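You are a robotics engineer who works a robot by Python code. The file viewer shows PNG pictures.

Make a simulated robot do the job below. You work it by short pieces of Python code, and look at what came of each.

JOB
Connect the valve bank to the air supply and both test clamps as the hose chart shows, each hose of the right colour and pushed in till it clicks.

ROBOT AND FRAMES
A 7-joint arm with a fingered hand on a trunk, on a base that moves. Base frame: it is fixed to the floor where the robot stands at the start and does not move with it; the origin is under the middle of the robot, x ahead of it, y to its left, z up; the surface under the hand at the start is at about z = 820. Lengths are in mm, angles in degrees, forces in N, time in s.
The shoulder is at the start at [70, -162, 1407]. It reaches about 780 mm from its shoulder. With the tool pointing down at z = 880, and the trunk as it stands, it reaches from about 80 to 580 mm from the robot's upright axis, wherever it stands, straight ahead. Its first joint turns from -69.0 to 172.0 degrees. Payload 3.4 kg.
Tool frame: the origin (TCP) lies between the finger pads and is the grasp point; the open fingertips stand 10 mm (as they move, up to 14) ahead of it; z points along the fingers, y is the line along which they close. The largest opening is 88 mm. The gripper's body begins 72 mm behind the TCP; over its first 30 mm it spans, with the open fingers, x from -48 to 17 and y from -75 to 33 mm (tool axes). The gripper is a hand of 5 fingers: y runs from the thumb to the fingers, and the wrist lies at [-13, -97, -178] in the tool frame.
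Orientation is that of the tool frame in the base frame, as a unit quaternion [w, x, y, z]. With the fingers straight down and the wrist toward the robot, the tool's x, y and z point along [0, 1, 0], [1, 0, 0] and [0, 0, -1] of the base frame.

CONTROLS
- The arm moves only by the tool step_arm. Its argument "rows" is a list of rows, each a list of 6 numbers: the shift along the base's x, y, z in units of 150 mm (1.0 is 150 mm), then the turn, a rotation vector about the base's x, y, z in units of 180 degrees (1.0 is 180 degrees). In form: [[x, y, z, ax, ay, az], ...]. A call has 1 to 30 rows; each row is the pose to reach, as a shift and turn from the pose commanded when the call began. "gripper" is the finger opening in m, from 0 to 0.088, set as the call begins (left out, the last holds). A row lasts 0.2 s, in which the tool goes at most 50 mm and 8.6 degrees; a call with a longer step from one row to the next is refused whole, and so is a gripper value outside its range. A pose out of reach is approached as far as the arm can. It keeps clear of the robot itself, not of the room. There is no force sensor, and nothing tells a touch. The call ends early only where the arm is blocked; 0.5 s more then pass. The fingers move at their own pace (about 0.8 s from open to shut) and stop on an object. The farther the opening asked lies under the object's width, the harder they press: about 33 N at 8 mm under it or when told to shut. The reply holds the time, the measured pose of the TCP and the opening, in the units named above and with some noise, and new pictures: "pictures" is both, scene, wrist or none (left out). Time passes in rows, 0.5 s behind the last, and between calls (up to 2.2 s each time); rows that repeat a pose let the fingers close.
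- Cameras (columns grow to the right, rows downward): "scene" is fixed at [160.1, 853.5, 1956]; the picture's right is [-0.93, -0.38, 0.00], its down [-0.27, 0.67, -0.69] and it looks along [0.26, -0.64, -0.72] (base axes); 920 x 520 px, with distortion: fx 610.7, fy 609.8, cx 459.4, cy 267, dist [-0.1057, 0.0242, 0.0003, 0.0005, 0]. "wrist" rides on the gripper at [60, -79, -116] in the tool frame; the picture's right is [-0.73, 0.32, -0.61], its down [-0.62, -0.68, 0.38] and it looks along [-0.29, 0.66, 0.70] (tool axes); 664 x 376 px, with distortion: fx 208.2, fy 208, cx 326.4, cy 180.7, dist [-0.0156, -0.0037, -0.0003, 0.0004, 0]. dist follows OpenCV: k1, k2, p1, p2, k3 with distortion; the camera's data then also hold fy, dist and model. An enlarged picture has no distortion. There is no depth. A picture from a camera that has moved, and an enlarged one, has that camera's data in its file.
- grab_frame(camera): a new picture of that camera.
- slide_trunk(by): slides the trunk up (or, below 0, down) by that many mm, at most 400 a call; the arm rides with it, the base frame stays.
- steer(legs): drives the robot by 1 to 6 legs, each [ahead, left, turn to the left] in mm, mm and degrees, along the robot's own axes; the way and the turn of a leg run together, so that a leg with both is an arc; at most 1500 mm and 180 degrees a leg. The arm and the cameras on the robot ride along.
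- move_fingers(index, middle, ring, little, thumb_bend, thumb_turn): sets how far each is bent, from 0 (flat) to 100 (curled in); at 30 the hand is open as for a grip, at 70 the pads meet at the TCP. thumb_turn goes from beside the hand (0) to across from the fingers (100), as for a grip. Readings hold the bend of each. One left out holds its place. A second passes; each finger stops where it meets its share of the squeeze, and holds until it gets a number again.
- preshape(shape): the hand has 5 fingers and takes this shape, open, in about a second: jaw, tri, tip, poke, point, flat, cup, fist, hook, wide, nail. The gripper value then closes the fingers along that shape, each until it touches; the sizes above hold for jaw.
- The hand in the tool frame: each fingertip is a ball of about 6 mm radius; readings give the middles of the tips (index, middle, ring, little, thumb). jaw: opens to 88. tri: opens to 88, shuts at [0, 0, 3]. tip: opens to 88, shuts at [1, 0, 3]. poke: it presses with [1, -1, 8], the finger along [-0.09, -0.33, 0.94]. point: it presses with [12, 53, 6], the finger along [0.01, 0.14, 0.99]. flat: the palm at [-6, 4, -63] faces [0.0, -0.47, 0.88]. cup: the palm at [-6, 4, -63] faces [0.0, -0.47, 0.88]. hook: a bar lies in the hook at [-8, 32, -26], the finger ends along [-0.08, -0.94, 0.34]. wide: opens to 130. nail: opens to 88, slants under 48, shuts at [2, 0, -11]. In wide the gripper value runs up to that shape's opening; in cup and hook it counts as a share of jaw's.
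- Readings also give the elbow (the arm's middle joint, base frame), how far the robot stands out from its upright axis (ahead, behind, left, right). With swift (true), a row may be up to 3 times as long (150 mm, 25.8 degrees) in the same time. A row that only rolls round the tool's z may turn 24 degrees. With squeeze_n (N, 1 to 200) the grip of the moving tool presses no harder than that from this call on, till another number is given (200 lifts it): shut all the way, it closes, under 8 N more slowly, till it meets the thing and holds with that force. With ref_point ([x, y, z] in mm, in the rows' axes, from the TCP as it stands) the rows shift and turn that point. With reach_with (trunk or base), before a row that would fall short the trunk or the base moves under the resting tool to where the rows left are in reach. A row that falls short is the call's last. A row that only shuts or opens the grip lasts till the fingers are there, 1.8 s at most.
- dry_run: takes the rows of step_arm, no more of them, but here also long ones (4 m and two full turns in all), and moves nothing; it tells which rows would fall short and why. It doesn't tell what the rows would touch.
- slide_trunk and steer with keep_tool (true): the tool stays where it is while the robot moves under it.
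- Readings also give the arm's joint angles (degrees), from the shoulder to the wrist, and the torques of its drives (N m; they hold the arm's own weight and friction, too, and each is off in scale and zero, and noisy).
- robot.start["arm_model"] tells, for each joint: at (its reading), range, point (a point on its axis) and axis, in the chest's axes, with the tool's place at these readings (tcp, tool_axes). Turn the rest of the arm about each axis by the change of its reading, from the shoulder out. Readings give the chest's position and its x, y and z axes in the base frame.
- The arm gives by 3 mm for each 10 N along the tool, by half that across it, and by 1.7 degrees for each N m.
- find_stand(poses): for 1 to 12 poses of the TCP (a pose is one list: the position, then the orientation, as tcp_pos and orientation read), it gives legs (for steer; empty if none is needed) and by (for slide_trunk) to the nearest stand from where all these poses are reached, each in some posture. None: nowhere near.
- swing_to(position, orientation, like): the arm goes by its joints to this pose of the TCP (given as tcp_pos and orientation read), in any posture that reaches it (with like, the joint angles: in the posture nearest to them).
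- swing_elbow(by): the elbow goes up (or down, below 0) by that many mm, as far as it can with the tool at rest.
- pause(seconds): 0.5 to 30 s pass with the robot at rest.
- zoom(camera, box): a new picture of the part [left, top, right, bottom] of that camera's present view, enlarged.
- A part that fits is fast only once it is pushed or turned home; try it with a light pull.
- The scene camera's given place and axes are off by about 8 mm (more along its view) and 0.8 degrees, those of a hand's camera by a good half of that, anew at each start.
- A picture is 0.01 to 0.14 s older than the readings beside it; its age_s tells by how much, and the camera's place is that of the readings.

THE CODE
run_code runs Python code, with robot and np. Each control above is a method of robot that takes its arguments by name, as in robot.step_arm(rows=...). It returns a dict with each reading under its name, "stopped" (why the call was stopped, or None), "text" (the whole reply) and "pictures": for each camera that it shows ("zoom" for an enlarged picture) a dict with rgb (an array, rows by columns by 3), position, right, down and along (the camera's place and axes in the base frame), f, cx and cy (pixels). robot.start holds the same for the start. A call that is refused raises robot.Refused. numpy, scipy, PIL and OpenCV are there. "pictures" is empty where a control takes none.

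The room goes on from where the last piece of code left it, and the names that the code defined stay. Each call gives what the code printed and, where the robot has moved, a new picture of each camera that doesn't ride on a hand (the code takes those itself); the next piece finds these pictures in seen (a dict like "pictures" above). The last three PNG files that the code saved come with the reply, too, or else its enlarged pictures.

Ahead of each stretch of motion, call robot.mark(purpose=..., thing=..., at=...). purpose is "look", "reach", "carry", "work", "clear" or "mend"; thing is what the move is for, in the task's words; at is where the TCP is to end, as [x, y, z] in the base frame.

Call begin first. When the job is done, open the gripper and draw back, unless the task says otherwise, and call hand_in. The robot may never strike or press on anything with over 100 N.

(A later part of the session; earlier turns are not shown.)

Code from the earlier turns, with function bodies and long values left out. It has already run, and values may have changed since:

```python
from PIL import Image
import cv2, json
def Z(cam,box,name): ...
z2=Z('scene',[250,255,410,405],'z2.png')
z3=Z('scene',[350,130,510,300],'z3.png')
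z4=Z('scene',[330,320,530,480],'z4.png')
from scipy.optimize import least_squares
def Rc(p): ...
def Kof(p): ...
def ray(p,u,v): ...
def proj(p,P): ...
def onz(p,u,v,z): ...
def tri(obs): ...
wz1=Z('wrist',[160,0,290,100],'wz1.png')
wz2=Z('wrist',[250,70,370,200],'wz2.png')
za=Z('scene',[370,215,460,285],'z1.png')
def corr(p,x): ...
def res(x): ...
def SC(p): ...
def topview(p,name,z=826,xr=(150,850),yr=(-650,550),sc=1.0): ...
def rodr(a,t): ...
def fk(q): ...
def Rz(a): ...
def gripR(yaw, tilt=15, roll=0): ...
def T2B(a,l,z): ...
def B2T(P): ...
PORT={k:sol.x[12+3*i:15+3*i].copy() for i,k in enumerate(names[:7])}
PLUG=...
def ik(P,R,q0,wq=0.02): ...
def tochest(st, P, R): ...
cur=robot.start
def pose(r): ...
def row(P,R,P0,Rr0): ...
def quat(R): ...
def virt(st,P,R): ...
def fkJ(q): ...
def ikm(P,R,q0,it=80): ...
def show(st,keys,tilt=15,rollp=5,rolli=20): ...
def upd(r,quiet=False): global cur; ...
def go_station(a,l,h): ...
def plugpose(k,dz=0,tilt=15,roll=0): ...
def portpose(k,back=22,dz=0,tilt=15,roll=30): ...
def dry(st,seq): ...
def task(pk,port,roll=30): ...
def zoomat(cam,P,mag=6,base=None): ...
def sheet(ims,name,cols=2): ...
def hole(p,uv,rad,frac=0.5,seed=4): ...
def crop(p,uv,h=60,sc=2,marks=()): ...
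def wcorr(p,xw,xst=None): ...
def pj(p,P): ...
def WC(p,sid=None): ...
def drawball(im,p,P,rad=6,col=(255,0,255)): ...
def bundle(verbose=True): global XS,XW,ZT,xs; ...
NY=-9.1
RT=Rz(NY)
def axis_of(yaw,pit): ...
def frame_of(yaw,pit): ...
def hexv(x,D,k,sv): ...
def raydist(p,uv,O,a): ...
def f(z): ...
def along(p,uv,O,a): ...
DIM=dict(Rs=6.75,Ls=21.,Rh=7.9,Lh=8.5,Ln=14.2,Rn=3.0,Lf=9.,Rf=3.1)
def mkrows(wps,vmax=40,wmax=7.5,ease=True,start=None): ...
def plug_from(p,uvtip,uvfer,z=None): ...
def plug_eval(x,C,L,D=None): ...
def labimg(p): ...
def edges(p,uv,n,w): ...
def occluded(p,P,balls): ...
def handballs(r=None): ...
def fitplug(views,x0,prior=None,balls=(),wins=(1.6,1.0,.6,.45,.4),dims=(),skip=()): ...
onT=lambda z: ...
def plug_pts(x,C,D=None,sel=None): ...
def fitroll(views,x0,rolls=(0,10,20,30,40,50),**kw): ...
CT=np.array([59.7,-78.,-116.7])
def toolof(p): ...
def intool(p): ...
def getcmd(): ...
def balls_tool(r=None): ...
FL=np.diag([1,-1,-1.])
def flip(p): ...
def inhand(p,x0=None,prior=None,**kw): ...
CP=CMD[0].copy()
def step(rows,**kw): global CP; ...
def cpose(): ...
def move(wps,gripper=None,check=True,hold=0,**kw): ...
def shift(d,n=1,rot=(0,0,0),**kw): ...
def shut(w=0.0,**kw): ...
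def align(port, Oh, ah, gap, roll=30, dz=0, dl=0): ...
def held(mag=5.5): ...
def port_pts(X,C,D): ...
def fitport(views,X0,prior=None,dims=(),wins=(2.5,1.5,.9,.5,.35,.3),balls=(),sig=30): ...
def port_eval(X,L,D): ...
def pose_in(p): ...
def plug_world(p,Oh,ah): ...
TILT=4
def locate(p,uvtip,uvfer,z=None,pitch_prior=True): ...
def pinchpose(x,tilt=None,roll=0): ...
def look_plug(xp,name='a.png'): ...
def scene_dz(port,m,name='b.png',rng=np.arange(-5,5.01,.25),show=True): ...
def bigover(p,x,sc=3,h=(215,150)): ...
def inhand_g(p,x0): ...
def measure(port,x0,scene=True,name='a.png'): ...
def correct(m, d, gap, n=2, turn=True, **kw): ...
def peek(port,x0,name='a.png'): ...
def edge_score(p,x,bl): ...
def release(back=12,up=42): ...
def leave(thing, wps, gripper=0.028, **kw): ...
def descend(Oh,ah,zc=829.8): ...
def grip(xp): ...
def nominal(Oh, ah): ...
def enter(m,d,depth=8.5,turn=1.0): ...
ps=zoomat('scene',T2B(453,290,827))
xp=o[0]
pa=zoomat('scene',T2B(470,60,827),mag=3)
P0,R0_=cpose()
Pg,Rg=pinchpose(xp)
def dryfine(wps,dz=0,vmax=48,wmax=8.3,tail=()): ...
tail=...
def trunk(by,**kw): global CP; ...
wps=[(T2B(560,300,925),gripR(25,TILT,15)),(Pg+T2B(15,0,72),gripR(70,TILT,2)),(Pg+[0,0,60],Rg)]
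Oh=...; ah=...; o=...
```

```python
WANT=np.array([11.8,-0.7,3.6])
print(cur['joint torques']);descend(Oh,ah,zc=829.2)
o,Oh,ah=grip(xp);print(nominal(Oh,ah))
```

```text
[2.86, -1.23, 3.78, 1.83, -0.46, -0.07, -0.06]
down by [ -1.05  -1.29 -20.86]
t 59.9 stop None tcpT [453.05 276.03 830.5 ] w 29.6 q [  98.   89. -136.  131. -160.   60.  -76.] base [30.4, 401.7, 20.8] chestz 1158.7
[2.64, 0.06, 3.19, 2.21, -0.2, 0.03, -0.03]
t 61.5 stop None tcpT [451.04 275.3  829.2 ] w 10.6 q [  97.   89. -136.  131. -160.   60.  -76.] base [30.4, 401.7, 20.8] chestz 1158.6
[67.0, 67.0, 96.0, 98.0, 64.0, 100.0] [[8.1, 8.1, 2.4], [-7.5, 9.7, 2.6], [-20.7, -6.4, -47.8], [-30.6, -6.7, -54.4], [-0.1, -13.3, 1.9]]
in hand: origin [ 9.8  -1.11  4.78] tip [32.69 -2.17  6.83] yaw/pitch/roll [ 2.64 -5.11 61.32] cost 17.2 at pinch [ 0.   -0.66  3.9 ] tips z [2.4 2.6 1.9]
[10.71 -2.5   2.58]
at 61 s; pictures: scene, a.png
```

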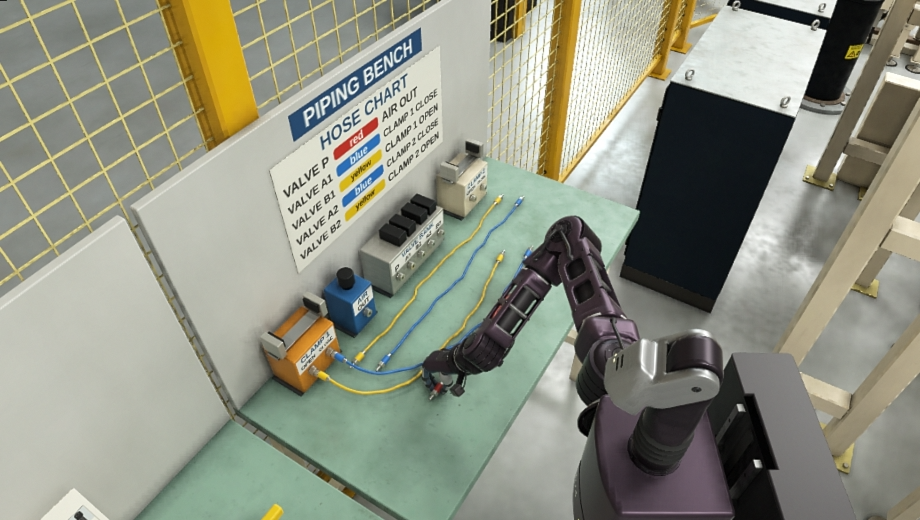

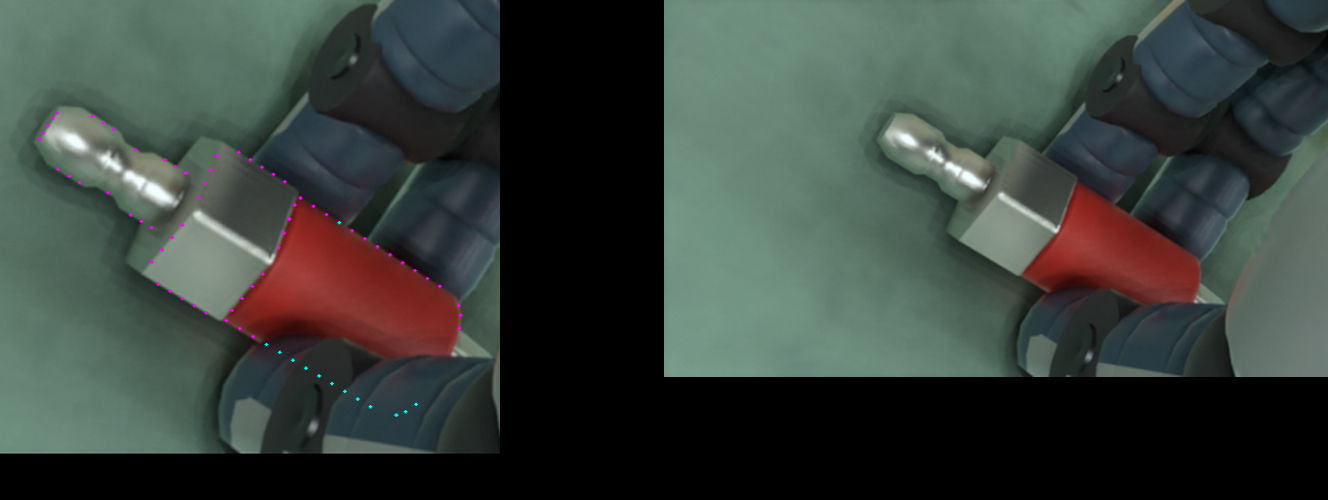

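```python
def onl(p,u,v,l):
    o_,r_=ray(p,u,v);n=RT[:,1];return B2T(o_+r_*(l-o_@n)/(r_@n))
def ona(p,u,v,a):
    o_,r_=ray(p,u,v);n=RT[:,0];return B2T(o_+r_*(a-o_@n)/(r_@n))
print('knob top',onl(SC(z2),516,63,215),'air box front corners',ona(SC(z2),541,168,688),ona(SC(z2),605,96,688),ona(SC(z2),554,272,688))
print('bank top corner',ona(SC(za),273,358,686),'coil',ona(SC(za),340,175,695),tri([(SC(za),466,48),(WC(wz1,'0'),442,52)]))
print('clamp2 jaw',B2T(tri([(SC(z3),621,41),(WC(wz2,'0'),463,139)])[0]),'clamp1 jaw',ona(SC(z2),446,157,692))
Oh=nominal(Oh,ah)
P,R=align('AIR',Oh,ah,-27);print('camera',B2T(P+R@CT))
```

```text
knob top [726.63 215.   979.54] air box front corners [688.   247.84 931.84] [688.   179.28 936.48] [688.   255.28 830.47]
bank top corner [686.   111.03 941.28] coil [695.    58.28 972.89] (array([ 700.78, -141.14,  972.64]), [17.3, 17.3])
clamp2 jaw [ 707.75 -350.57 1004.16] clamp1 jaw [ 692.    317.07 1009.25]
camera [ 718.73  217.31 1019.26]
at 61 s; pictures: none, as the robot has not moved
```

```python
robot.mark(purpose='carry',thing='red hose, plug for AIR OUT',at=[float(c) for c in align('AIR',Oh,ah,0)[0]])
P0,R0_=cpose();Pa,Ra=align('AIR',Oh,ah,9,dl=-1)
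wps=[(P0+T2B(0,2,24),R0_,14),(T2B(475,270,895),gripR(55,TILT,8)),(T2B(560,222,892),gripR(5,TILT,24)),(Pa,Ra,20)]
r=move(wps);print(r['fingertips'])
m=measure('AIR',o[0])
```

```text
t 66.2 stop None tcpT [631.18 212.2  874.6 ] w 9.1 q [  94.   68. -114.   66.  -88.   73.  -56.] base [30.4, 401.7, 20.8] chestz 1158.8
  rows 18 err [ 1.03  0.64 -1.55] [-0.2  -0.17 -0.4 ]
[[8.1, 8.1, 2.4], [-7.5, 9.7, 2.6], [-21.3, -3.8, -55.3], [-31.6, -4.9, -58.9], [-0.3, -12.5, 1.8]]
in hand: origin [ 9.22 -0.93  4.66] tip [32.07 -2.85  6.42] yaw/pitch/roll [ 4.8  -4.37 62.29] cost 18.8 at pinch [ 0.   -0.16  3.96] tips z [2.4 2.6 1.8]
wrist: port [671.67 216.38 875.45] cost 4.0 | tip-port [-9.56 -0.74 -2.18] known height [-9.58 -0.74 -2.48] yaw,pitch [1.26 1.82]
scene: tip nearer to the wrist camera by 4.25 -> tip-port [-9.26 -0.75  1.75] score 3.9 1.86
at 67 s; pictures: scene, a.png
```

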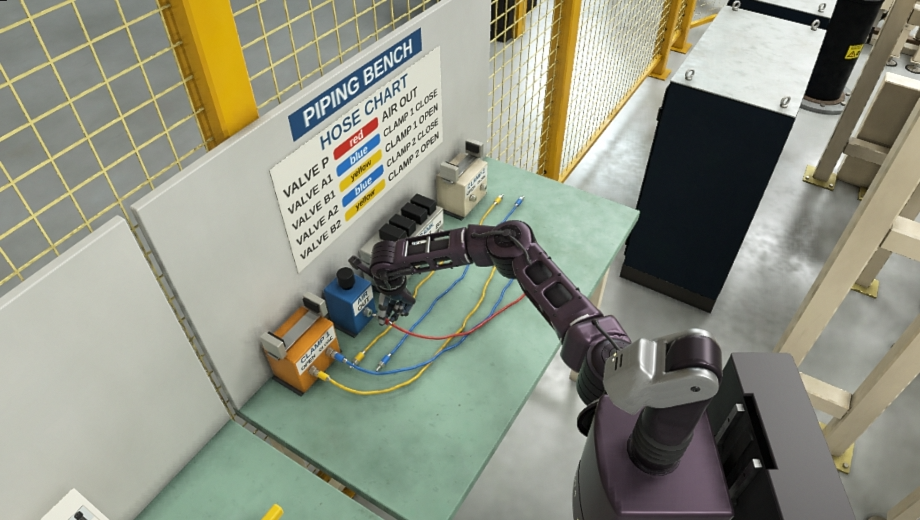

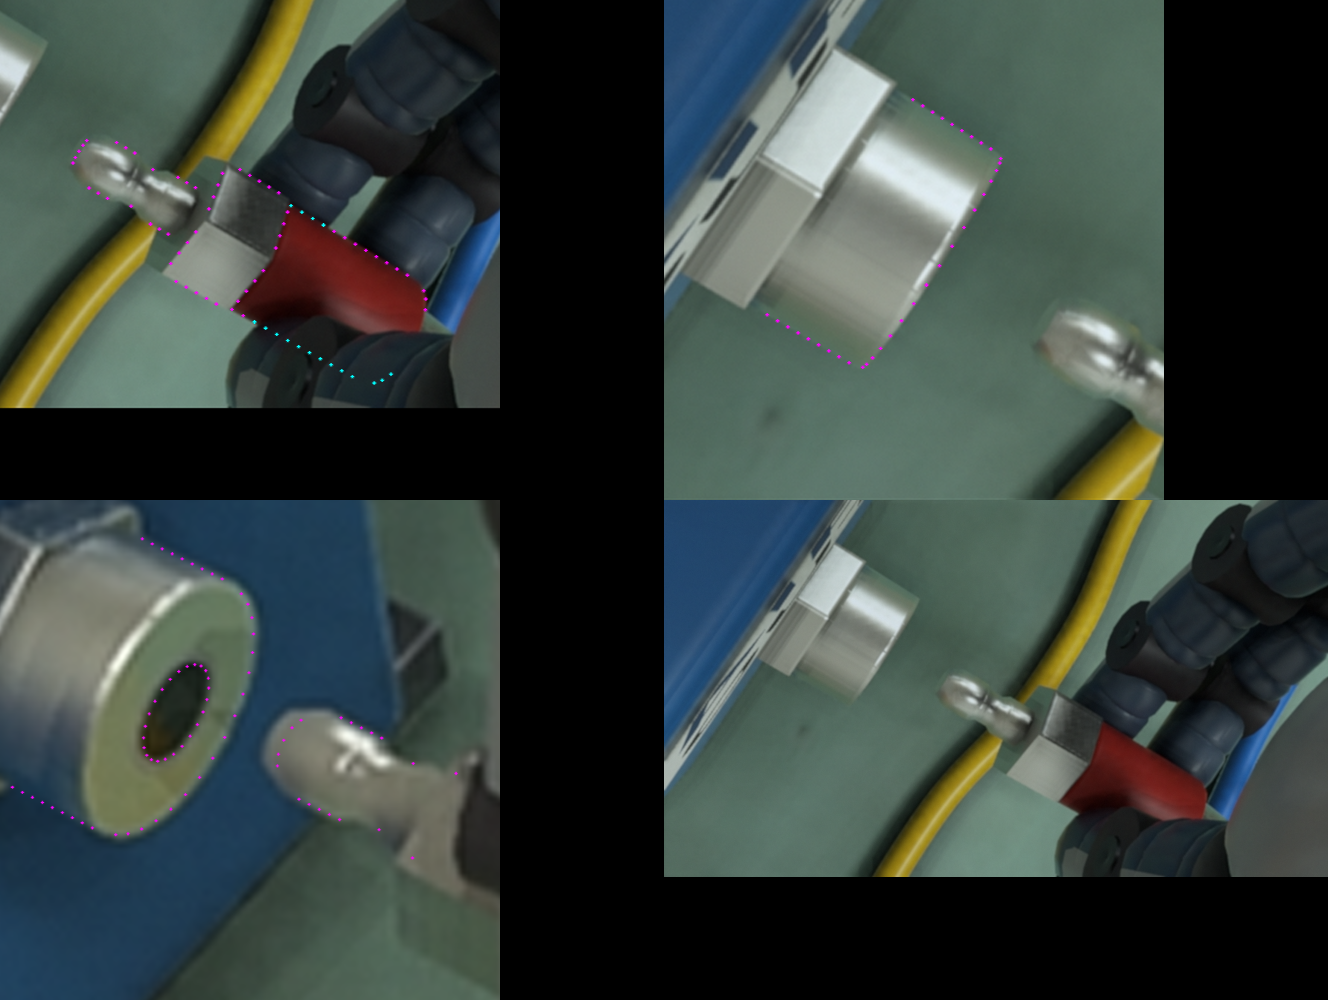

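```python
def refit(m):
    pw=m['pw'];P,R=toolof(pw);q=flip(intool(pw));bl=[(FL@b,r) for b,r in balls_tool()]
    tipT=FL@(m['Oh']+m['ah']*23+R.T@(m['ds']-m['dz']));los=tipT-q['position'];los/=np.linalg.norm(los)
    x0=m['o'][0].copy();x0[:3]+=FL@R.T@(m['ds']-m['dz'])*.75
    o=fitplug([q],x0,balls=bl,prior=lambda z:[(z[:3]+axis_of(z[3],z[4])*23-tipT)@los/.05],wins=(1.2,.8,.5,.4));x=o[0]
    ah=FL@axis_of(x[3],x[4]);Oh=FL@x[:3];dtip=R@(Oh+ah*23-FL@tipT);a=R@ah;at=B2T(a)
    m.update(o=o,Oh=Oh,ah=ah,a=a,d=m['ds']+dtip)
    print('refit',Oh,x[3:],'cost',round(o[2],1),'at pinch',Oh-ah*Oh[0]/ah[0],'tip-port',B2T(m['d']),'yaw,pitch',np.degrees([np.arctan2(at[1],at[0]),np.arcsin(at[2])]));return m
m=refit(m)
robot.mark(purpose='work',thing='red hose into AIR OUT',at=[float(c) for c in CP+T2B(23,0,0)])
enter(m,(m['ds']+m['d'])/2+T2B(0.5,0,0),turn=0.7)
xh=peek('AIR',m['o'][0])
```

```text
refit [ 9.25 -0.95  4.62] [ 4.85 -4.25 62.22] cost 23.0 at pinch [ 0.   -0.17  3.93] tip-port [-9.56 -0.75 -2.38] yaw,pitch [1.25 1.95]
side shift [8.93 1.25 1.09] turn [ 0.22  1.35 -0.87]
t 68.6 stop None tcpT [647.48 212.28 877.4 ] w 9.6 q [  92.   63. -113.   56.  -84.   74.  -61.] base [30.4, 401.7, 20.8] chestz 1158.8
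[[6.2, 8.2, 4.6], [-6.7, 9.1, 2.2], [-1.0, -12.0, 2.3]] [10.83, -1.04, 4.93, -0.84, -0.18, -0.8, 0.02] cmd [647.59 212.81 877.25] cam [647.52 213.33 876.08]
in hand [ 9.63 -2.06  2.87] [ 3.78 -5.05 63.21] cost 18.9 hex front - port [-6.67  0.34 -0.99] yaw,pitch [-0.34 -0.84]
at 69 s; pictures: scene, a.png
```

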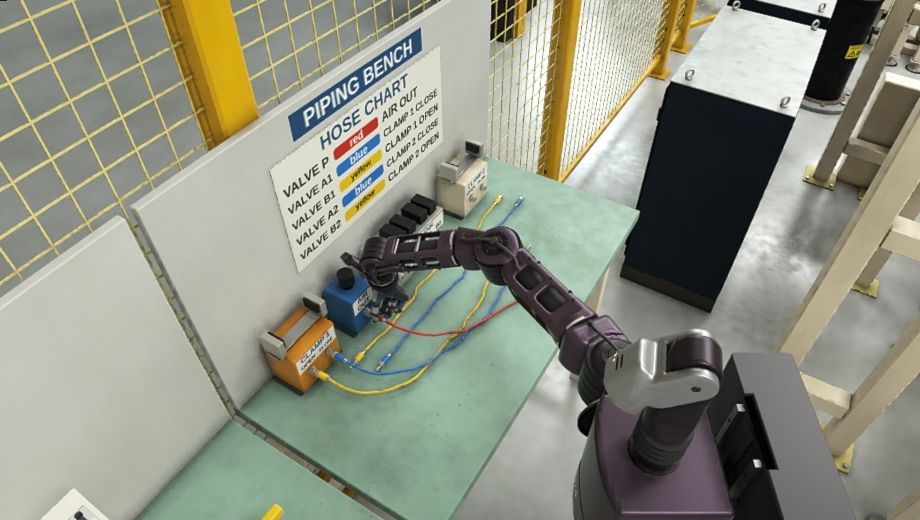

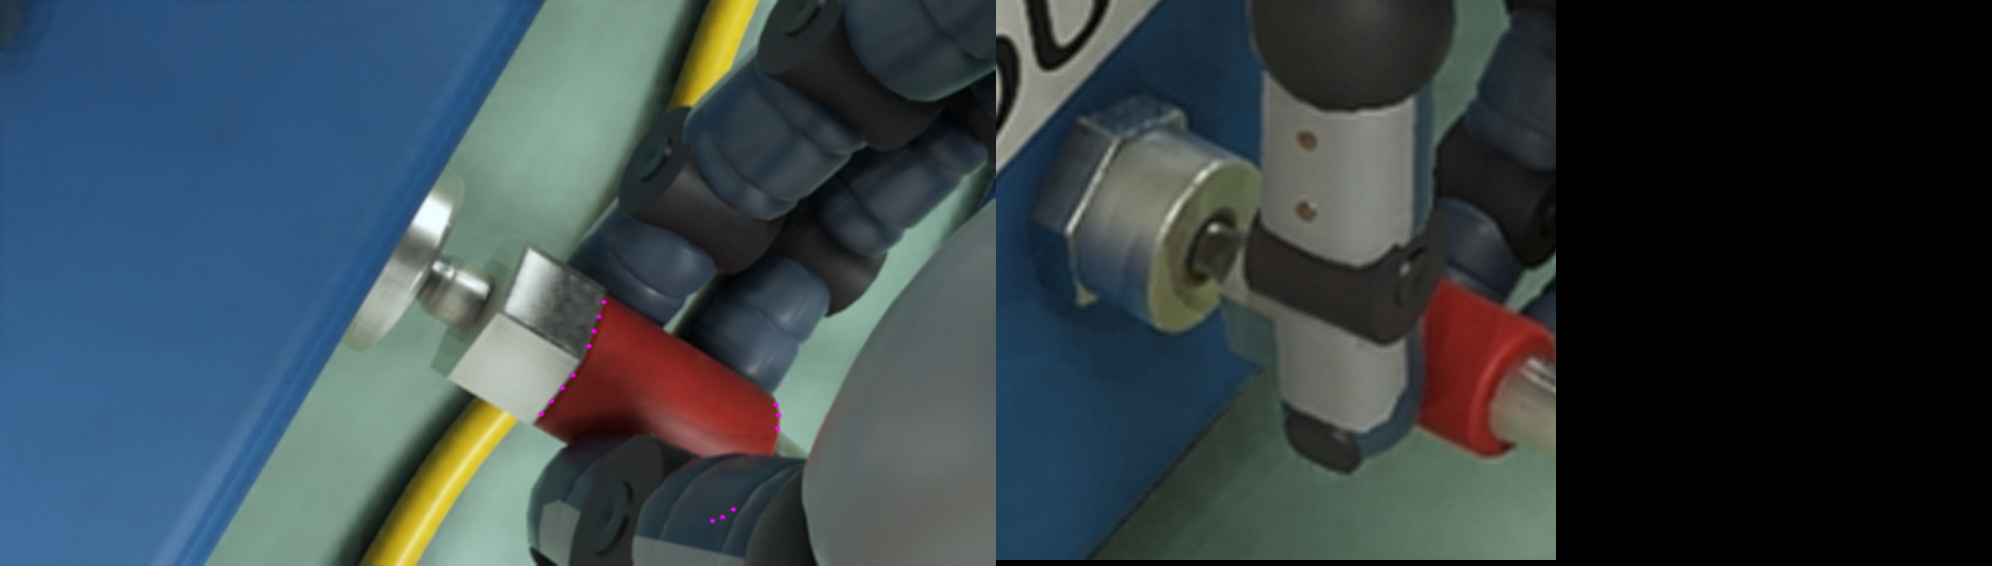

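```python
shift(T2B(17.5,0,-0.8),5,squeeze_n=27,gripper=0.0)
xh=peek('AIR',m['o'][0])
```

```text
t 72.2 stop None tcpT [656.66 211.21 875.4 ] w 6.5 q [  89.   58. -112.   47.  -82.   75.  -66.] base [30.2, 401.7, 20.8] chestz 1158.2
[[5.4, 8.1, 2.8], [-8.3, 9.4, 3.1], [-4.4, -11.2, 0.7]] [16.64, -1.02, 6.9, -3.54, -1.18, -4.18, 0.38] cmd [665.09 212.81 876.45] cam [656.77 213.   876.92]
in hand [-2.46 -0.6   1.79] [ 7.26 -4.09 56.36] cost 13.3 hex front - port [-9.67 -0.09  0.04] yaw,pitch [2.3  1.18]
at 72 s; pictures: scene, a.png
```

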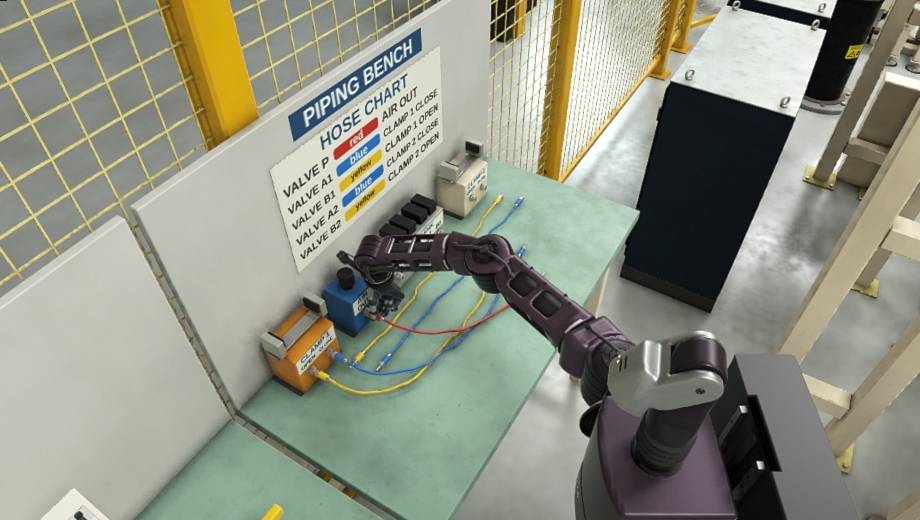

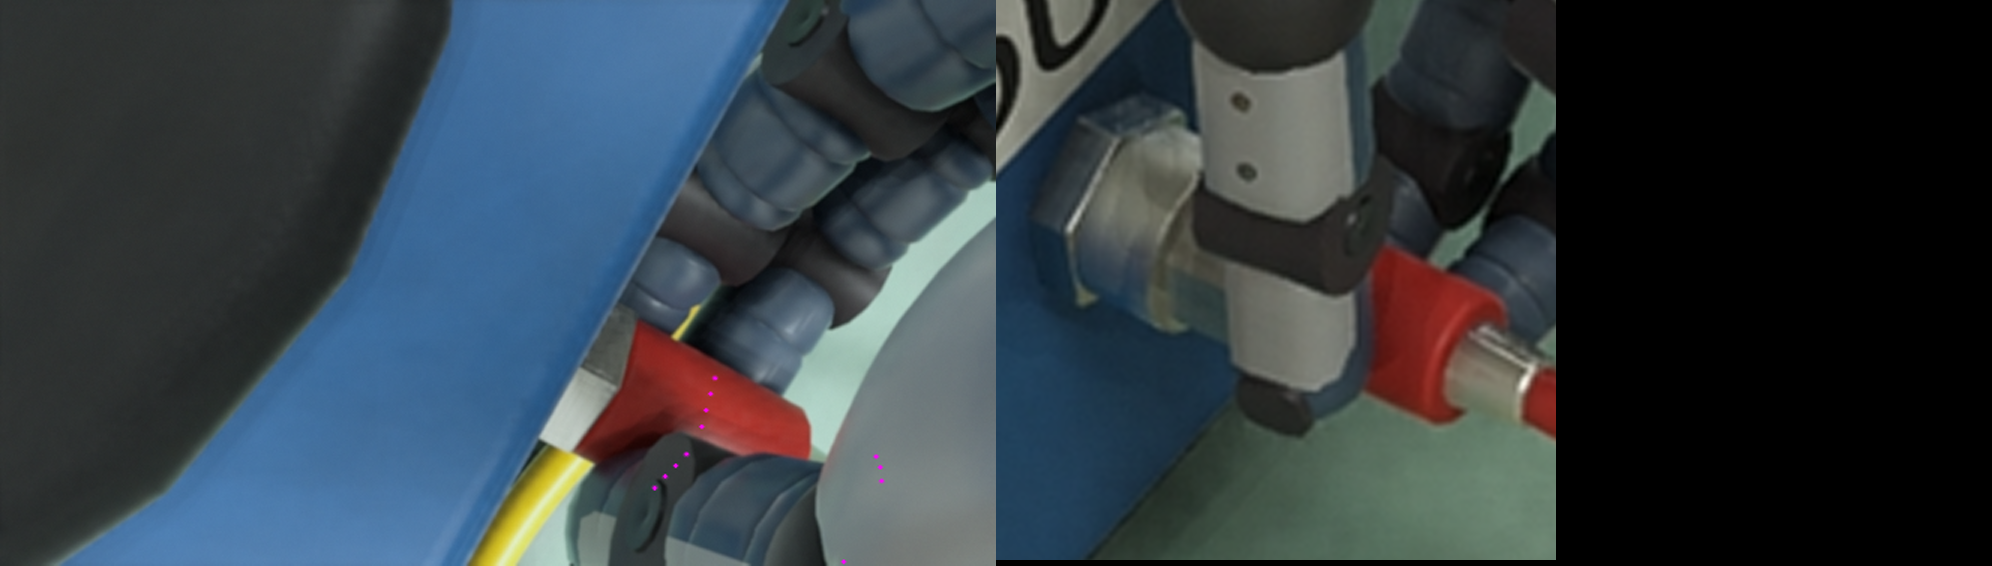

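```python
shift(T2B(-16.5,0,0),3)
xh=peek('AIR',m['o'][0])
```

```text
t 75.5 stop None tcpT [652.32 213.66 876.2 ] w 5.9 q [  92.   62. -113.   56.  -85.   74.  -61.] base [30.7, 401.6, 20.8] chestz 1158.2
[[6.4, 8.0, 4.3], [-6.9, 9.1, 2.7], [0.7, -10.9, 2.3]] [8.05, 1.9, 2.33, 0.84, 0.44, 1.74, -0.28] cmd [648.59 212.81 876.45] cam [653.54 215.45 876.23]
in hand [10.24 -0.29  3.11] [ 2.81 -5.23 62.36] cost 23.7 hex front - port [-0.16  0.93 -1.86] yaw,pitch [-0.89 -1.01]
at 76 s; pictures: scene, a.png
```

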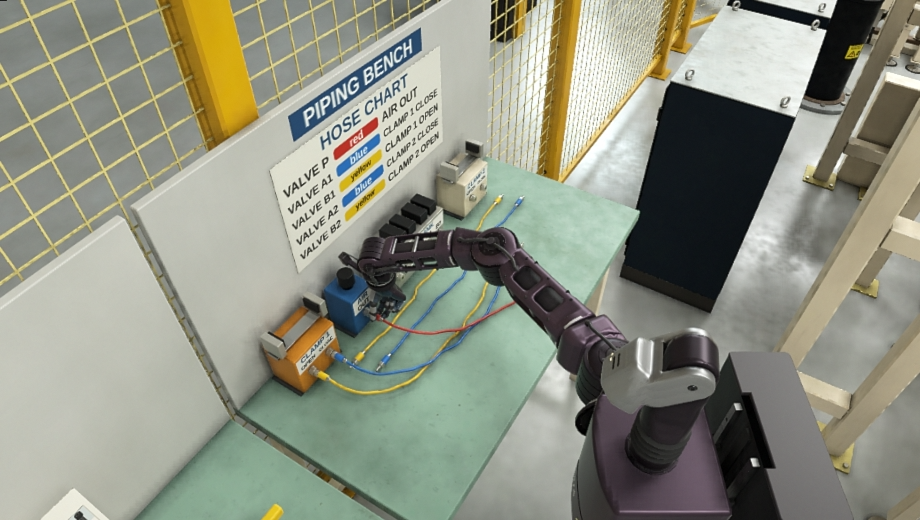

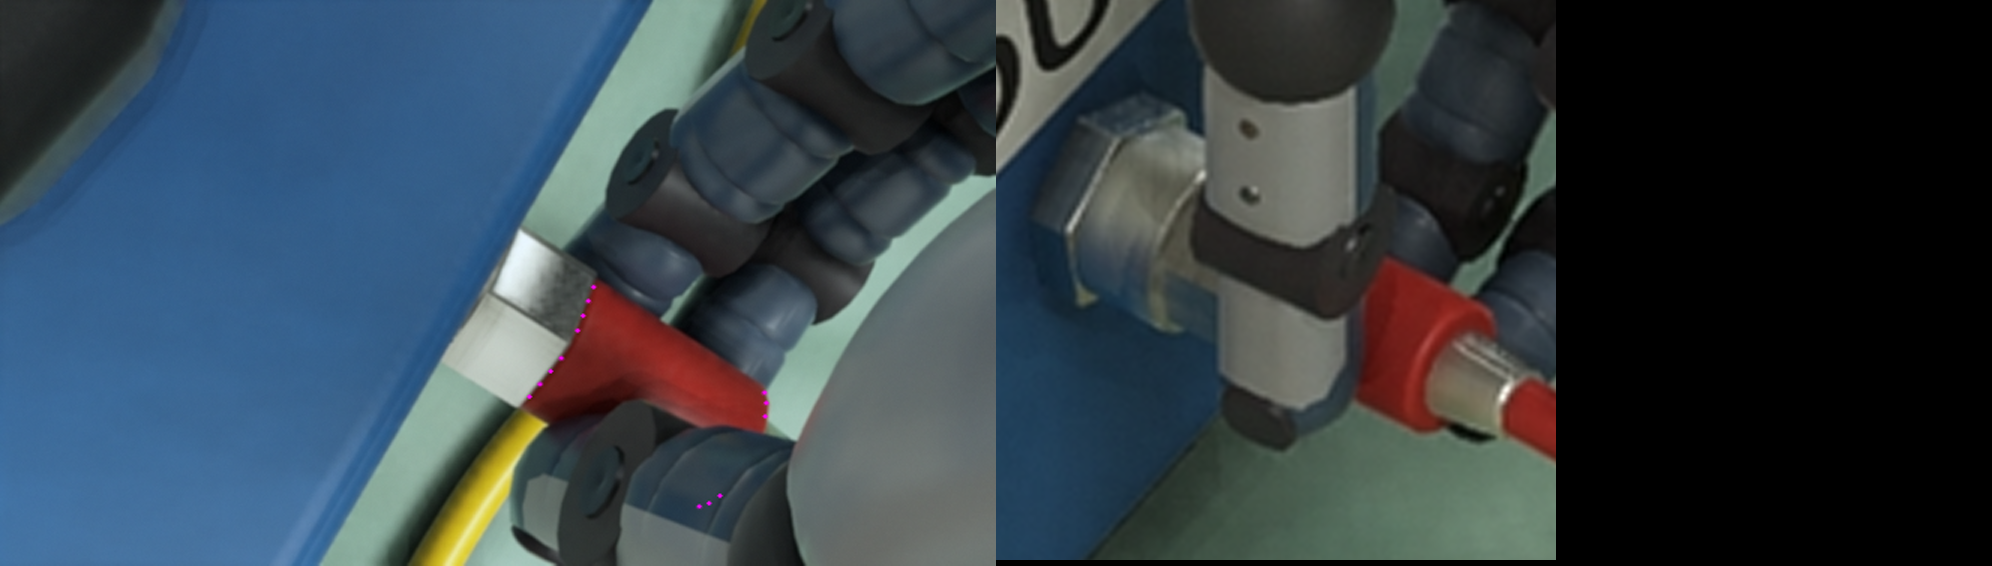

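```python
PLUG.update(y2R=(T2B(518,-130,828),-94),b2R=(T2B(470,-200,828),-88),rR=(T2B(420,-130,828),-105),y1R=(T2B(640,-336,828),-98),b1R=(T2B(585,-359,828),-97.4))
for k in PORT: print(k,B2T(PORT[k]))
for st in [(230,60,20,1400),(260,40,25,1420),(280,0,30,1430),(200,100,10,1380),(270,-60,35,1420)]:
    show(st,['rR','b2R','y2R','y1R','b1R','P','B1','C2O','C2C'],tilt=4,rollp=0,rolli=30)
```

```text
P [673.18  84.75 875.51]
A1 [673.21  39.69 875.51]
B1 [673.24  -5.37 875.51]
A2 [673.27 -50.43 875.51]
B2 [673.3  -95.49 875.51]
C2O [ 673.31 -257.38  875.54]
C2C [ 673.29 -313.47  875.54]
C1O [673.2 403.4 875.6]
C1C [673.2 347.1 875.6]
AIR [673.15 215.1  875.76]
station (230, 60, 20, 1400)
   rR [  17.   56.  -87.   94. -103.   56.   60.] 0.0 [ 131. -399. -186.]
  b2R [  23.   59.  -91.   86. -102.   62.   39.] 0.0 [ 143. -409. -168.]
  y2R [ 34.  50. -95.  79. -93.  65.  43.] 0.0 [ 190. -379. -182.]
  y1R [ 34.  40. -84.   6. -77.  78. -19.] 29.1 [ 217. -333. -210.]
  b1R [ 28.  41. -81.   5. -77.  75. -23.] 8.2 [ 194. -340. -218.]
    P [  52.   34. -104.   89. -129.   65.    3.] 0.0 [ 282. -307. -171.]
   B1 [  44.   48.  -95.   95. -134.   63.   -5.] 0.0 [ 226. -370. -164.]
  C2O [  18.   73.  -73.   82. -119.   38.  -44.] 0.0 [ 114. -446. -106.]
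  C2C [  16.   74.  -73.   72. -104.   31.  -61.] 0.0 [ 108. -449. -102.]
station (260, 40, 25, 1420)
   rR [   9.   54.  -84.   92. -107.   50.   65.] 0.0 [ 107. -390. -202.]
  b2R [  14.   58.  -87.   86. -105.   56.   44.] 0.0 [ 118. -404. -183.]
  y2R [ 25.  51. -91.  81. -97.  60.  48.] 0.0 [ 163. -379. -197.]
  y1R [ 26.  40. -81.   6. -73.  75. -19.] 16.6 [ 187. -335. -226.]
  b1R [ 18.  50. -82.  25. -71.  67. -12.] 0.0 [ 143. -377. -207.]
    P [  47.   35. -102.   90. -134.   65.   10.] 0.0 [ 263. -312. -188.]
   B1 [  36.   49.  -92.   97. -140.   63.    3.] 0.0 [ 202. -374. -180.]
  C2O [   2.   74.  -65.   86. -129.   33.  -30.] 0.0 [  86. -448. -109.]
  C2C [   2.   76.  -69.   77. -115.   24.  -44.] 0.0 [  84. -451. -101.]
station (280, 0, 30, 1430)
   rR [   6.   49.  -83.   92. -112.   47.   74.] 0.0 [  97. -375. -220.]
  b2R [  10.   55.  -87.   88. -108.   53.   53.] 0.0 [ 108. -394. -198.]
  y2R [ 21.  49. -89.  83. -99.  57.  55.] 0.0 [ 152. -371. -210.]
  y1R [ 20.  47. -82.  24. -69.  68.  -7.] 0.0 [ 153. -366. -215.]
  b1R [ 10.  57. -79.  44. -71.  59.   1.] 0.0 [ 109. -401. -188.]
    P [  46.   32. -103.   89. -135.   65.   17.] 0.0 [ 263. -300. -197.]
   B1 [  34.   47.  -93.   98. -143.   64.   11.] 0.0 [ 200. -365. -191.]
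  C2O [  -8.   73.  -60.   92. -142.   34.  -13.] 0.0 [  69. -446. -115.]
  C2C [ -14.   75.  -57.   84. -134.   24.  -22.] 0.0 [  60. -450. -103.]
station (200, 100, 10, 1380)
   rR [ 32.  55. -94.  91. -98.  64.  52.] 0.0 [ 174. -395. -171.]
  b2R [ 37.  56. -98.  81. -99.  70.  29.] 0.0 [ 187. -398. -158.]
  y2R [ 44.  45. -99.  73. -92.  73.  35.] 0.0 [ 231. -358. -174.]
  y1R [ 45.  37. -89.  11. -84.  78. -17.] 48.5 [ 256. -321. -188.]
  b1R [ 40.  43. -87.  17. -86.  79. -17.] 33.2 [ 230. -347. -187.]
    P [  59.   28. -106.   83. -123.   64.   -8.] 0.0 [ 310. -281. -154.]
   B1 [  53.   43.  -99.   89. -127.   63.  -17.] 0.0 [ 266. -347. -150.]
  C2O [  38.   65.  -82.   71. -109.   46.  -63.] 0.0 [ 170. -427. -119.]
  C2C [ 36.  65. -79.  59. -98.  43. -80.] 0.0 [ 167. -427. -122.]
station (270, -60, 35, 1420)
   rR [   9.   46.  -83.   95. -112.   49.   83.] 0.0 [ 111. -363. -229.]
  b2R [  13.   53.  -87.   92. -108.   54.   62.] 0.0 [ 120. -387. -203.]
  y2R [ 24.  47. -89.  84. -97.  57.  62.] 0.0 [ 166. -363. -212.]
  y1R [ 19.  56. -82.  46. -70.  63.   9.] 0.0 [ 137. -398. -185.]
  b1R [  8.  61. -77.  59. -74.  55.  14.] 0.0 [ 101. -416. -169.]
    P [  51.   28. -105.   84. -128.   64.   20.] 0.0 [ 286. -281. -186.]
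   B1 [  41.   44.  -97.   96. -138.   65.   17.] 0.0 [ 227. -351. -185.]
  C2O [  -5.   73.  -62.   98. -145.   40.   -2.] 0.0 [  74. -447. -114.]
  C2C [ -13.   76.  -59.   93. -143.   30.   -5.] 0.0 [  63. -453.  -96.]
at 76 s; pictures: none, as the robot has not moved
```

```python
def task(pk,port,roll=30): return [plugpose(pk,70,4),plugpose(pk,0,4),plugpose(pk,50,4),(PORT[port]-T2B(110,40,-30),gripR(-50,4,12)),portpose(port,60,0,4,roll),portpose(port,8,0,4,roll),portpose(port,40,60,4,roll)]
for st in [(225,-100,38,1390),(225,-130,42,1380),(200,-120,45,1370)]:
    show(st,['rR','b2R','y2R','y1R','b1R','P','B1','C2O','C2C'],tilt=4,rollp=0,rolli=30)
    print(dry(st,[(T2B(430,-130,960),gripR(-50,4,10))]+task('rR','P')+task('y2R','B1')+task('y1R','C2O')+task('b1R','C2C')))
```

```text
station (225, -100, 38, 1390)
   rR [  17.   49.  -84.   99. -106.   52.   85.] 0.0 [ 140. -373. -213.]
  b2R [  21.   55.  -88.   95. -102.   58.   63.] 0.0 [ 143. -397. -185.]
  y2R [ 32.  48. -91.  85. -91.  60.  63.] 0.0 [ 191. -370. -192.]
  y1R [ 26.  59. -85.  49. -67.  67.  13.] 0.0 [ 152. -408. -164.]
  b1R [ 14.  65. -79.  65. -72.  59.  19.] 0.0 [ 113. -428. -147.]
    P [  58.   28. -106.   79. -118.   63.   14.] 0.0 [ 309. -279. -157.]
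   B1 [  51.   44. -100.   93. -127.   65.   14.] 0.0 [ 255. -352. -157.]
  C2O [   5.   76.  -66.  101. -136.   44.   -5.] 0.0 [  91. -452.  -96.]
  C2C [  -3.   81.  -64.   97. -134.   34.   -8.] 0.0 [  79. -459.  -75.]
every row is in reach
station (225, -130, 42, 1380)
   rR [  17.   49.  -83.  101. -107.   52.   90.] 0.0 [ 141. -372. -212.]
  b2R [  21.   56.  -87.   98. -102.   57.   68.] 0.0 [ 142. -398. -182.]
  y2R [ 32.  49. -90.  88. -90.  60.  67.] 0.0 [ 190. -374. -188.]
  y1R [ 23.  63. -83.  58. -67.  65.  19.] 0.0 [ 138. -421. -150.]
  b1R [ 11.  69. -76.  71. -72.  57.  25.] 0.0 [ 103. -436. -134.]
    P [  60.   29. -106.   78. -115.   64.   16.] 0.0 [ 312. -283. -149.]
   B1 [  53.   44. -101.   94. -125.   65.   17.] 0.0 [ 258. -355. -149.]
  C2O [   4.   78.  -66.  105. -138.   46.    2.] 0.0 [  88. -455.  -88.]
  C2C [  -4.   83.  -65.  102. -138.   35.    1.] 0.0 [  78. -462.  -64.]
every row is in reach
station (200, -120, 45, 1370)
   rR [  16.   54.  -80.  102. -102.   50.   87.] 0.0 [ 131. -394. -192.]
  b2R [ 19.  61. -84.  98. -98.  56.  64.] 0.0 [ 129. -415. -163.]
  y2R [ 31.  55. -87.  88. -86.  60.  63.] 0.0 [ 176. -394. -172.]
  y1R [ 22.  64. -83.  51. -62.  67.  13.] 0.0 [ 133. -425. -145.]
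  b1R [  9.  71. -75.  67. -65.  58.  18.] 0.0 [  97. -441. -125.]
    P [  60.   36. -104.   80. -115.   64.   13.] 0.0 [ 298. -316. -139.]
   B1 [  52.   51.  -98.   94. -123.   64.   13.] 0.0 [ 239. -380. -136.]
  C2O [   2.   82.  -66.  102. -132.   40.   -0.] 0.0 [  85. -461.  -65.]
  C2C [  -4.   86.  -67.   98. -131.   28.   -2.] 0.0 [  78. -465.  -45.]
every row is in reach
at 78 s; pictures: scene
```

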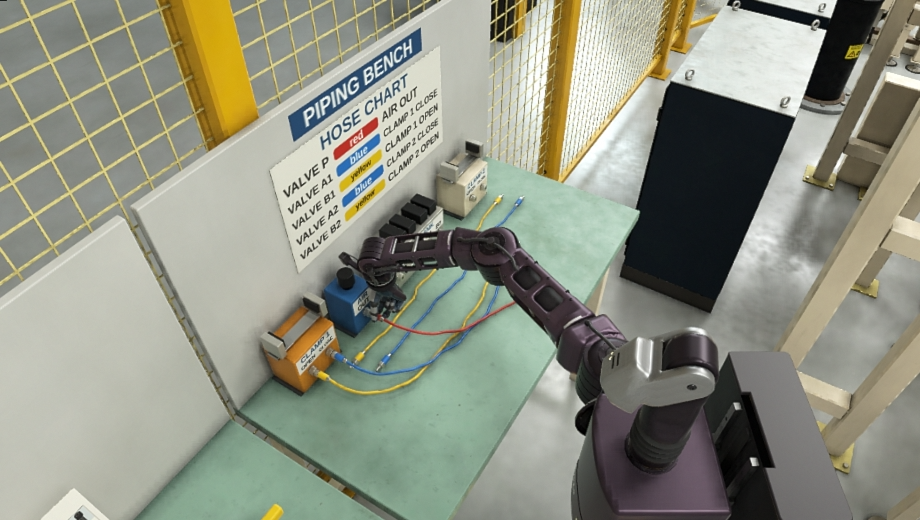

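```python
robot.mark(purpose='clear',thing='red hose at AIR OUT',at=[float(c) for c in CP+T2B(-12,-20,36)])
step(release(),gripper=0.028)
robot.mark(purpose='reach',thing='red hose, plug for VALVE P',at=[float(c) for c in T2B(420,-130,830)])
trunk(1378-cur['chest position'][2])
zall=robot.zoom(camera='scene',box=[290,150,650,430])['pictures']['zoom']
Image.fromarray(zall['rgb']).save('a.png')
Image.fromarray(zoomat('scene',PORT['AIR']-RT[:,0]*15)['rgb']).save('b.png')
```

```text
t 79.8 stop None tcpT [637.84 191.49 913.4 ] w 27.3 q [ 100.   68. -116.   61.  -86.   79.  -61.] base [30.4, 401.7, 20.8] chestz 1158.1
t 82.9 stop None tcpT [ 636.6   190.38 1132.  ] w 27.3 q [  99.   68. -115.   62.  -86.   79.  -61.] base [30.4, 401.7, 20.8] chestz 1375.9
at 83 s; pictures: scene, a.png, b.png
```

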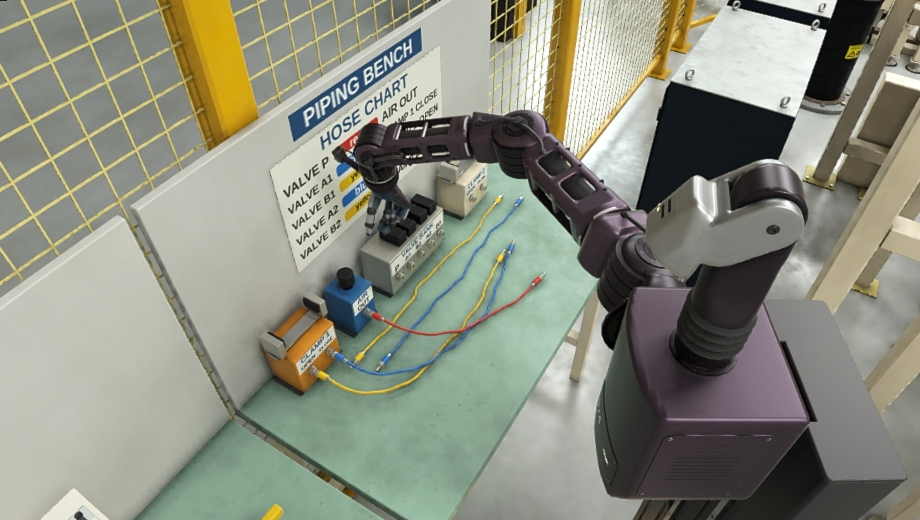

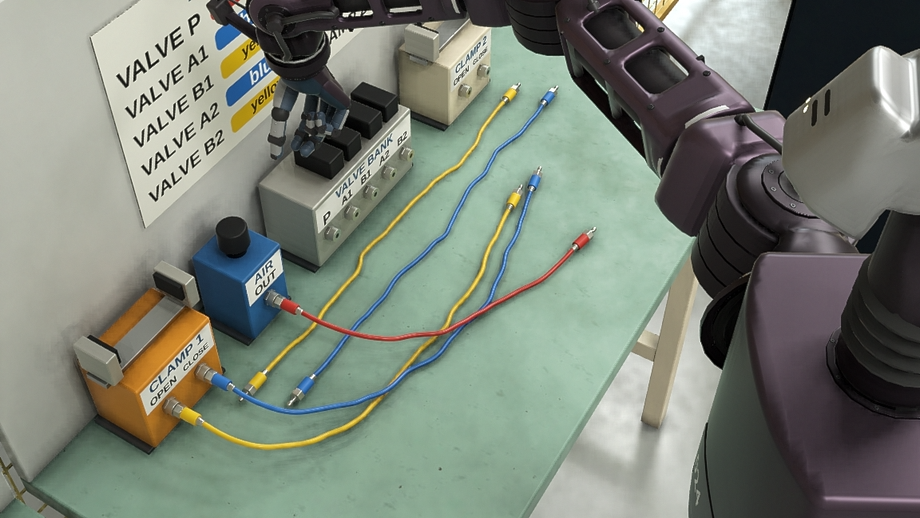

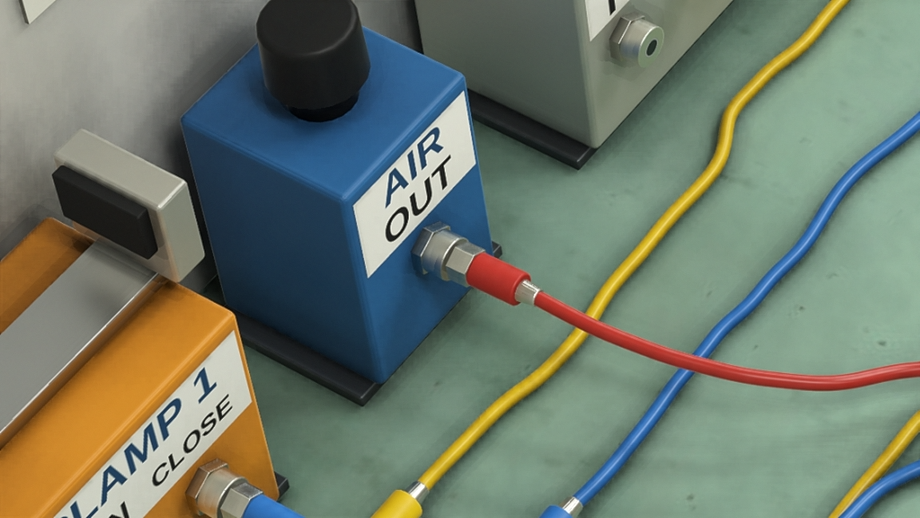

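```python
def fitplug(views,x0,prior=None,balls=(),wins=(1.6,1.0,.6,.45,.4),dims=(),skip=()):
    x=np.array(x0,float);D=dict(DIM)
    for wmm in wins:
        data=[]
        for p in views:
            C=p['position'];L=[l for l in plug_pts(x,C,D) if l[0] not in skip];P,T=plug_eval(x,C,L,D);uv=pj(p,P);t=pj(p,P+T*.01)-uv;t/=np.linalg.norm(t,axis=1)[:,None];n=np.c_[-t[:,1],t[:,0]]
            ppm=p['f']/((x[:3]-C)@p['along']);w=max(2.5,wmm*ppm);off,g=edges(p,uv,n,w)
            wt=np.clip(g/12,0,1)*(g>2.5)*~occluded(p,P,balls);data.append((p,L,uv+n*off[:,None],n,wt,ppm))
        def f(z):
            D2=dict(D);D2.update(zip(dims,z[6:]));r=[]
            for p,L,q,n,wt,ppm in data:
                e=((pj(p,plug_eval(z[:6],p['position'],L,D2)[0])-q)*n).sum(1)/max(0.7,wmm*ppm*.2)
                r.append(wt*np.sign(e)*1.5*np.sqrt(np.log1p((e/1.5)**2)))
            r.append((z[:6]-x0)/[30,30,30,30,30,60])
            if prior is not None: r.append(np.atleast_1d(prior(z)))
            return np.concatenate(r)
        so=least_squares(f,np.r_[x,[D[k] for k in dims]],max_nfev=20);x=so.x[:6];D.update(zip(dims,so.x[6:]))
    ims=[]
    for p,L,q,n,wt,ppm in data:
        c=pj(p,x[:3]);h=min(190,34*ppm);sc=250/h;im=crop(p,c,h,sc);im=cv2.resize(im,(500,500))
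        for uv,w_ in zip(pj(p,plug_eval(x,p['position'],L,D)[0]),wt):
            u=(uv-c+h)*sc;cv2.circle(im,(int(u[0]*8),int(u[1]*8)),9,(255,0,255) if w_>0 else (0,255,255),-1,cv2.LINE_AA,3)
        ims.append(im)
    sd=np.sqrt(np.diag(np.linalg.pinv(so.jac.T@so.jac)))
    return x,D,so.cost,sd,ims
def loc2(p,uvtip,uvfer):
    O,yaw,L=plug_from(SC(p),uvtip,uvfer);ps=zoomat('scene',O)
    o=fitroll([SC(ps)],[*O,yaw,0,0],prior=onT,wins=(3,2,1.2,.7,.5),rolls=(0,20,40));print(B2T(o[0][:3]),'yawT',round(o[0][3]-NY,1),o[0][3:],'len',round(L,1),'cost',round(o[2],1));return o
XP={};ims=[]
for k,a,b in(('rR',(595,228),(573,249)),('b2R',(540,168),(531,191)),('y2R',(521,186),(510,210)),('y1R',(519,85),(504,103)),('b1R',(557,88),(541,107))):
    o=loc2(zall,a,b);XP[k]=o[0];ims+=o[4]
sheet(ims,'a.png',3)
```

```text
[ 408.75 -123.69  827.2 ] yawT -99.4 [-108.49    0.13  -17.6 ] len 51.5 cost 26.5
[ 523.76 -192.01  827.2 ] yawT -72.9 [-81.95   0.01  41.06] len 50.1 cost 5.0
[ 529.05 -144.52  827.2 ] yawT -81.1 [-90.2    0.19  47.63] len 51.2 cost 24.3
[ 645.11 -343.74  827.2 ] yawT -90.0 [-99.1    0.02  -4.71] len 50.4 cost 11.5
[ 590.81 -368.38  827.2 ] yawT -89.8 [-98.92  -0.04  -5.98] len 53.5 cost 13.7
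at 85 s; pictures: a.png
```

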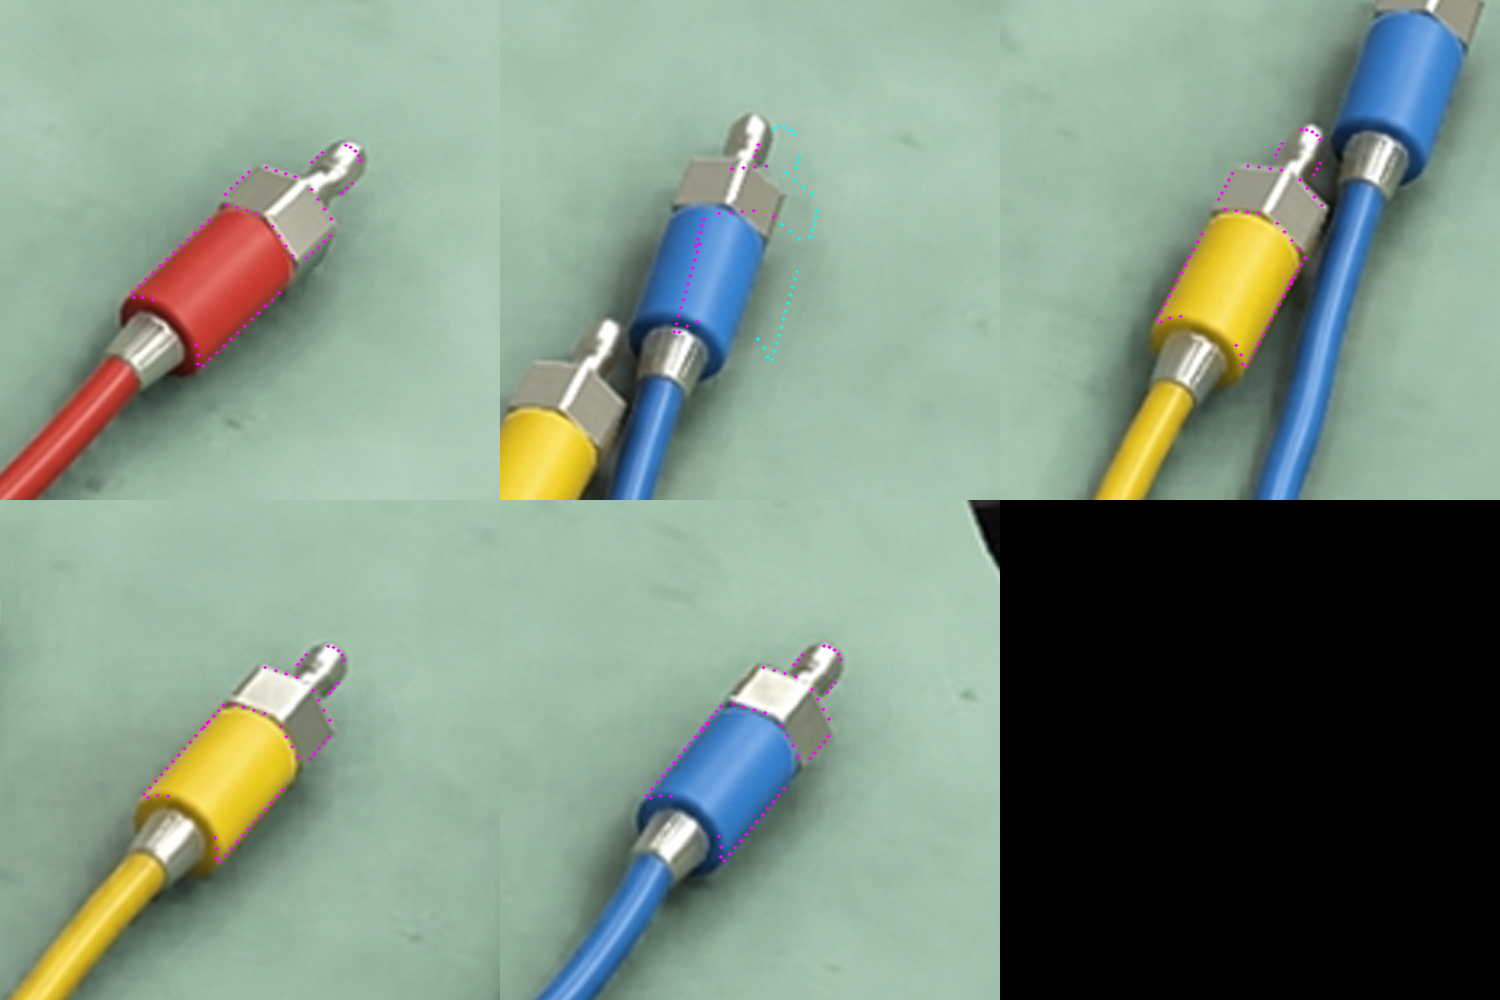

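```python
XP['b2R'][:3]=T2B(529.5,-190,827.2);XP['b2R'][3]=-85
STR=(200,-110,43)
def carried(P,R,st):
    # the pose to hold now so that the tool is at P,R once the base stands at st
    x,y,hd=cur['robot x, y, heading'];H=Rz(hd-(st[2]+NY));o=T2B(st[0],st[1],0)
    return H@(np.array(P)-o)+[x,y,0],H@R
xp=XP['rR'];Pg,Rg=pinchpose(xp)
Pn,Rn=carried(Pg+[0,0,110],Rg,STR);print(B2T(Pn))
P0,R0_=cpose()
wps=[(T2B(470,220,1050),gripR(-50,4,18)),(Pn,Rn)]
print(dryfine(wps,tail=[(Pn-[0,0,110],Rn)]))
def legs_to(sts):
    x,y,hd=cur['robot x, y, heading'];L=[]
    for a,l,h in sts:
        tgt=T2B(a,l,0);dh=h+NY-hd;d=Rz(hd).T@(tgt-[x,y,0]);th=np.radians(dh)
        d2=np.linalg.solve(np.array([[np.sin(th),-(1-np.cos(th))],[1-np.cos(th),np.sin(th)]])/th,d[:2]) if abs(th)>1e-3 else d[:2]
        L.append([float(d2[0]),float(d2[1]),float(dh)]);x,y,hd=tgt[0],tgt[1],h+NY
    return L
print(B2T([*cur['robot x, y, heading'][:2],0]),legs_to([STR]))
b0=B2T([*cur['robot x, y, heading'][:2],0])[:2];b1=np.array(STR[:2]);u=(b1-b0)/np.linalg.norm(b1-b0);v=np.array([305,440])-b0;print('leg clearance',abs(u[0]*v[1]-u[1]*v[0])-261)
```

```text
[170.66 352.18 939.97]
every row is in reach /15
[-33.51 401.45   0.  ] [[-116.2840536667248, -551.3357471177488, 13.099999999999998]]
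leg clearance 62.94702335720268
at 85 s; pictures: scene
```

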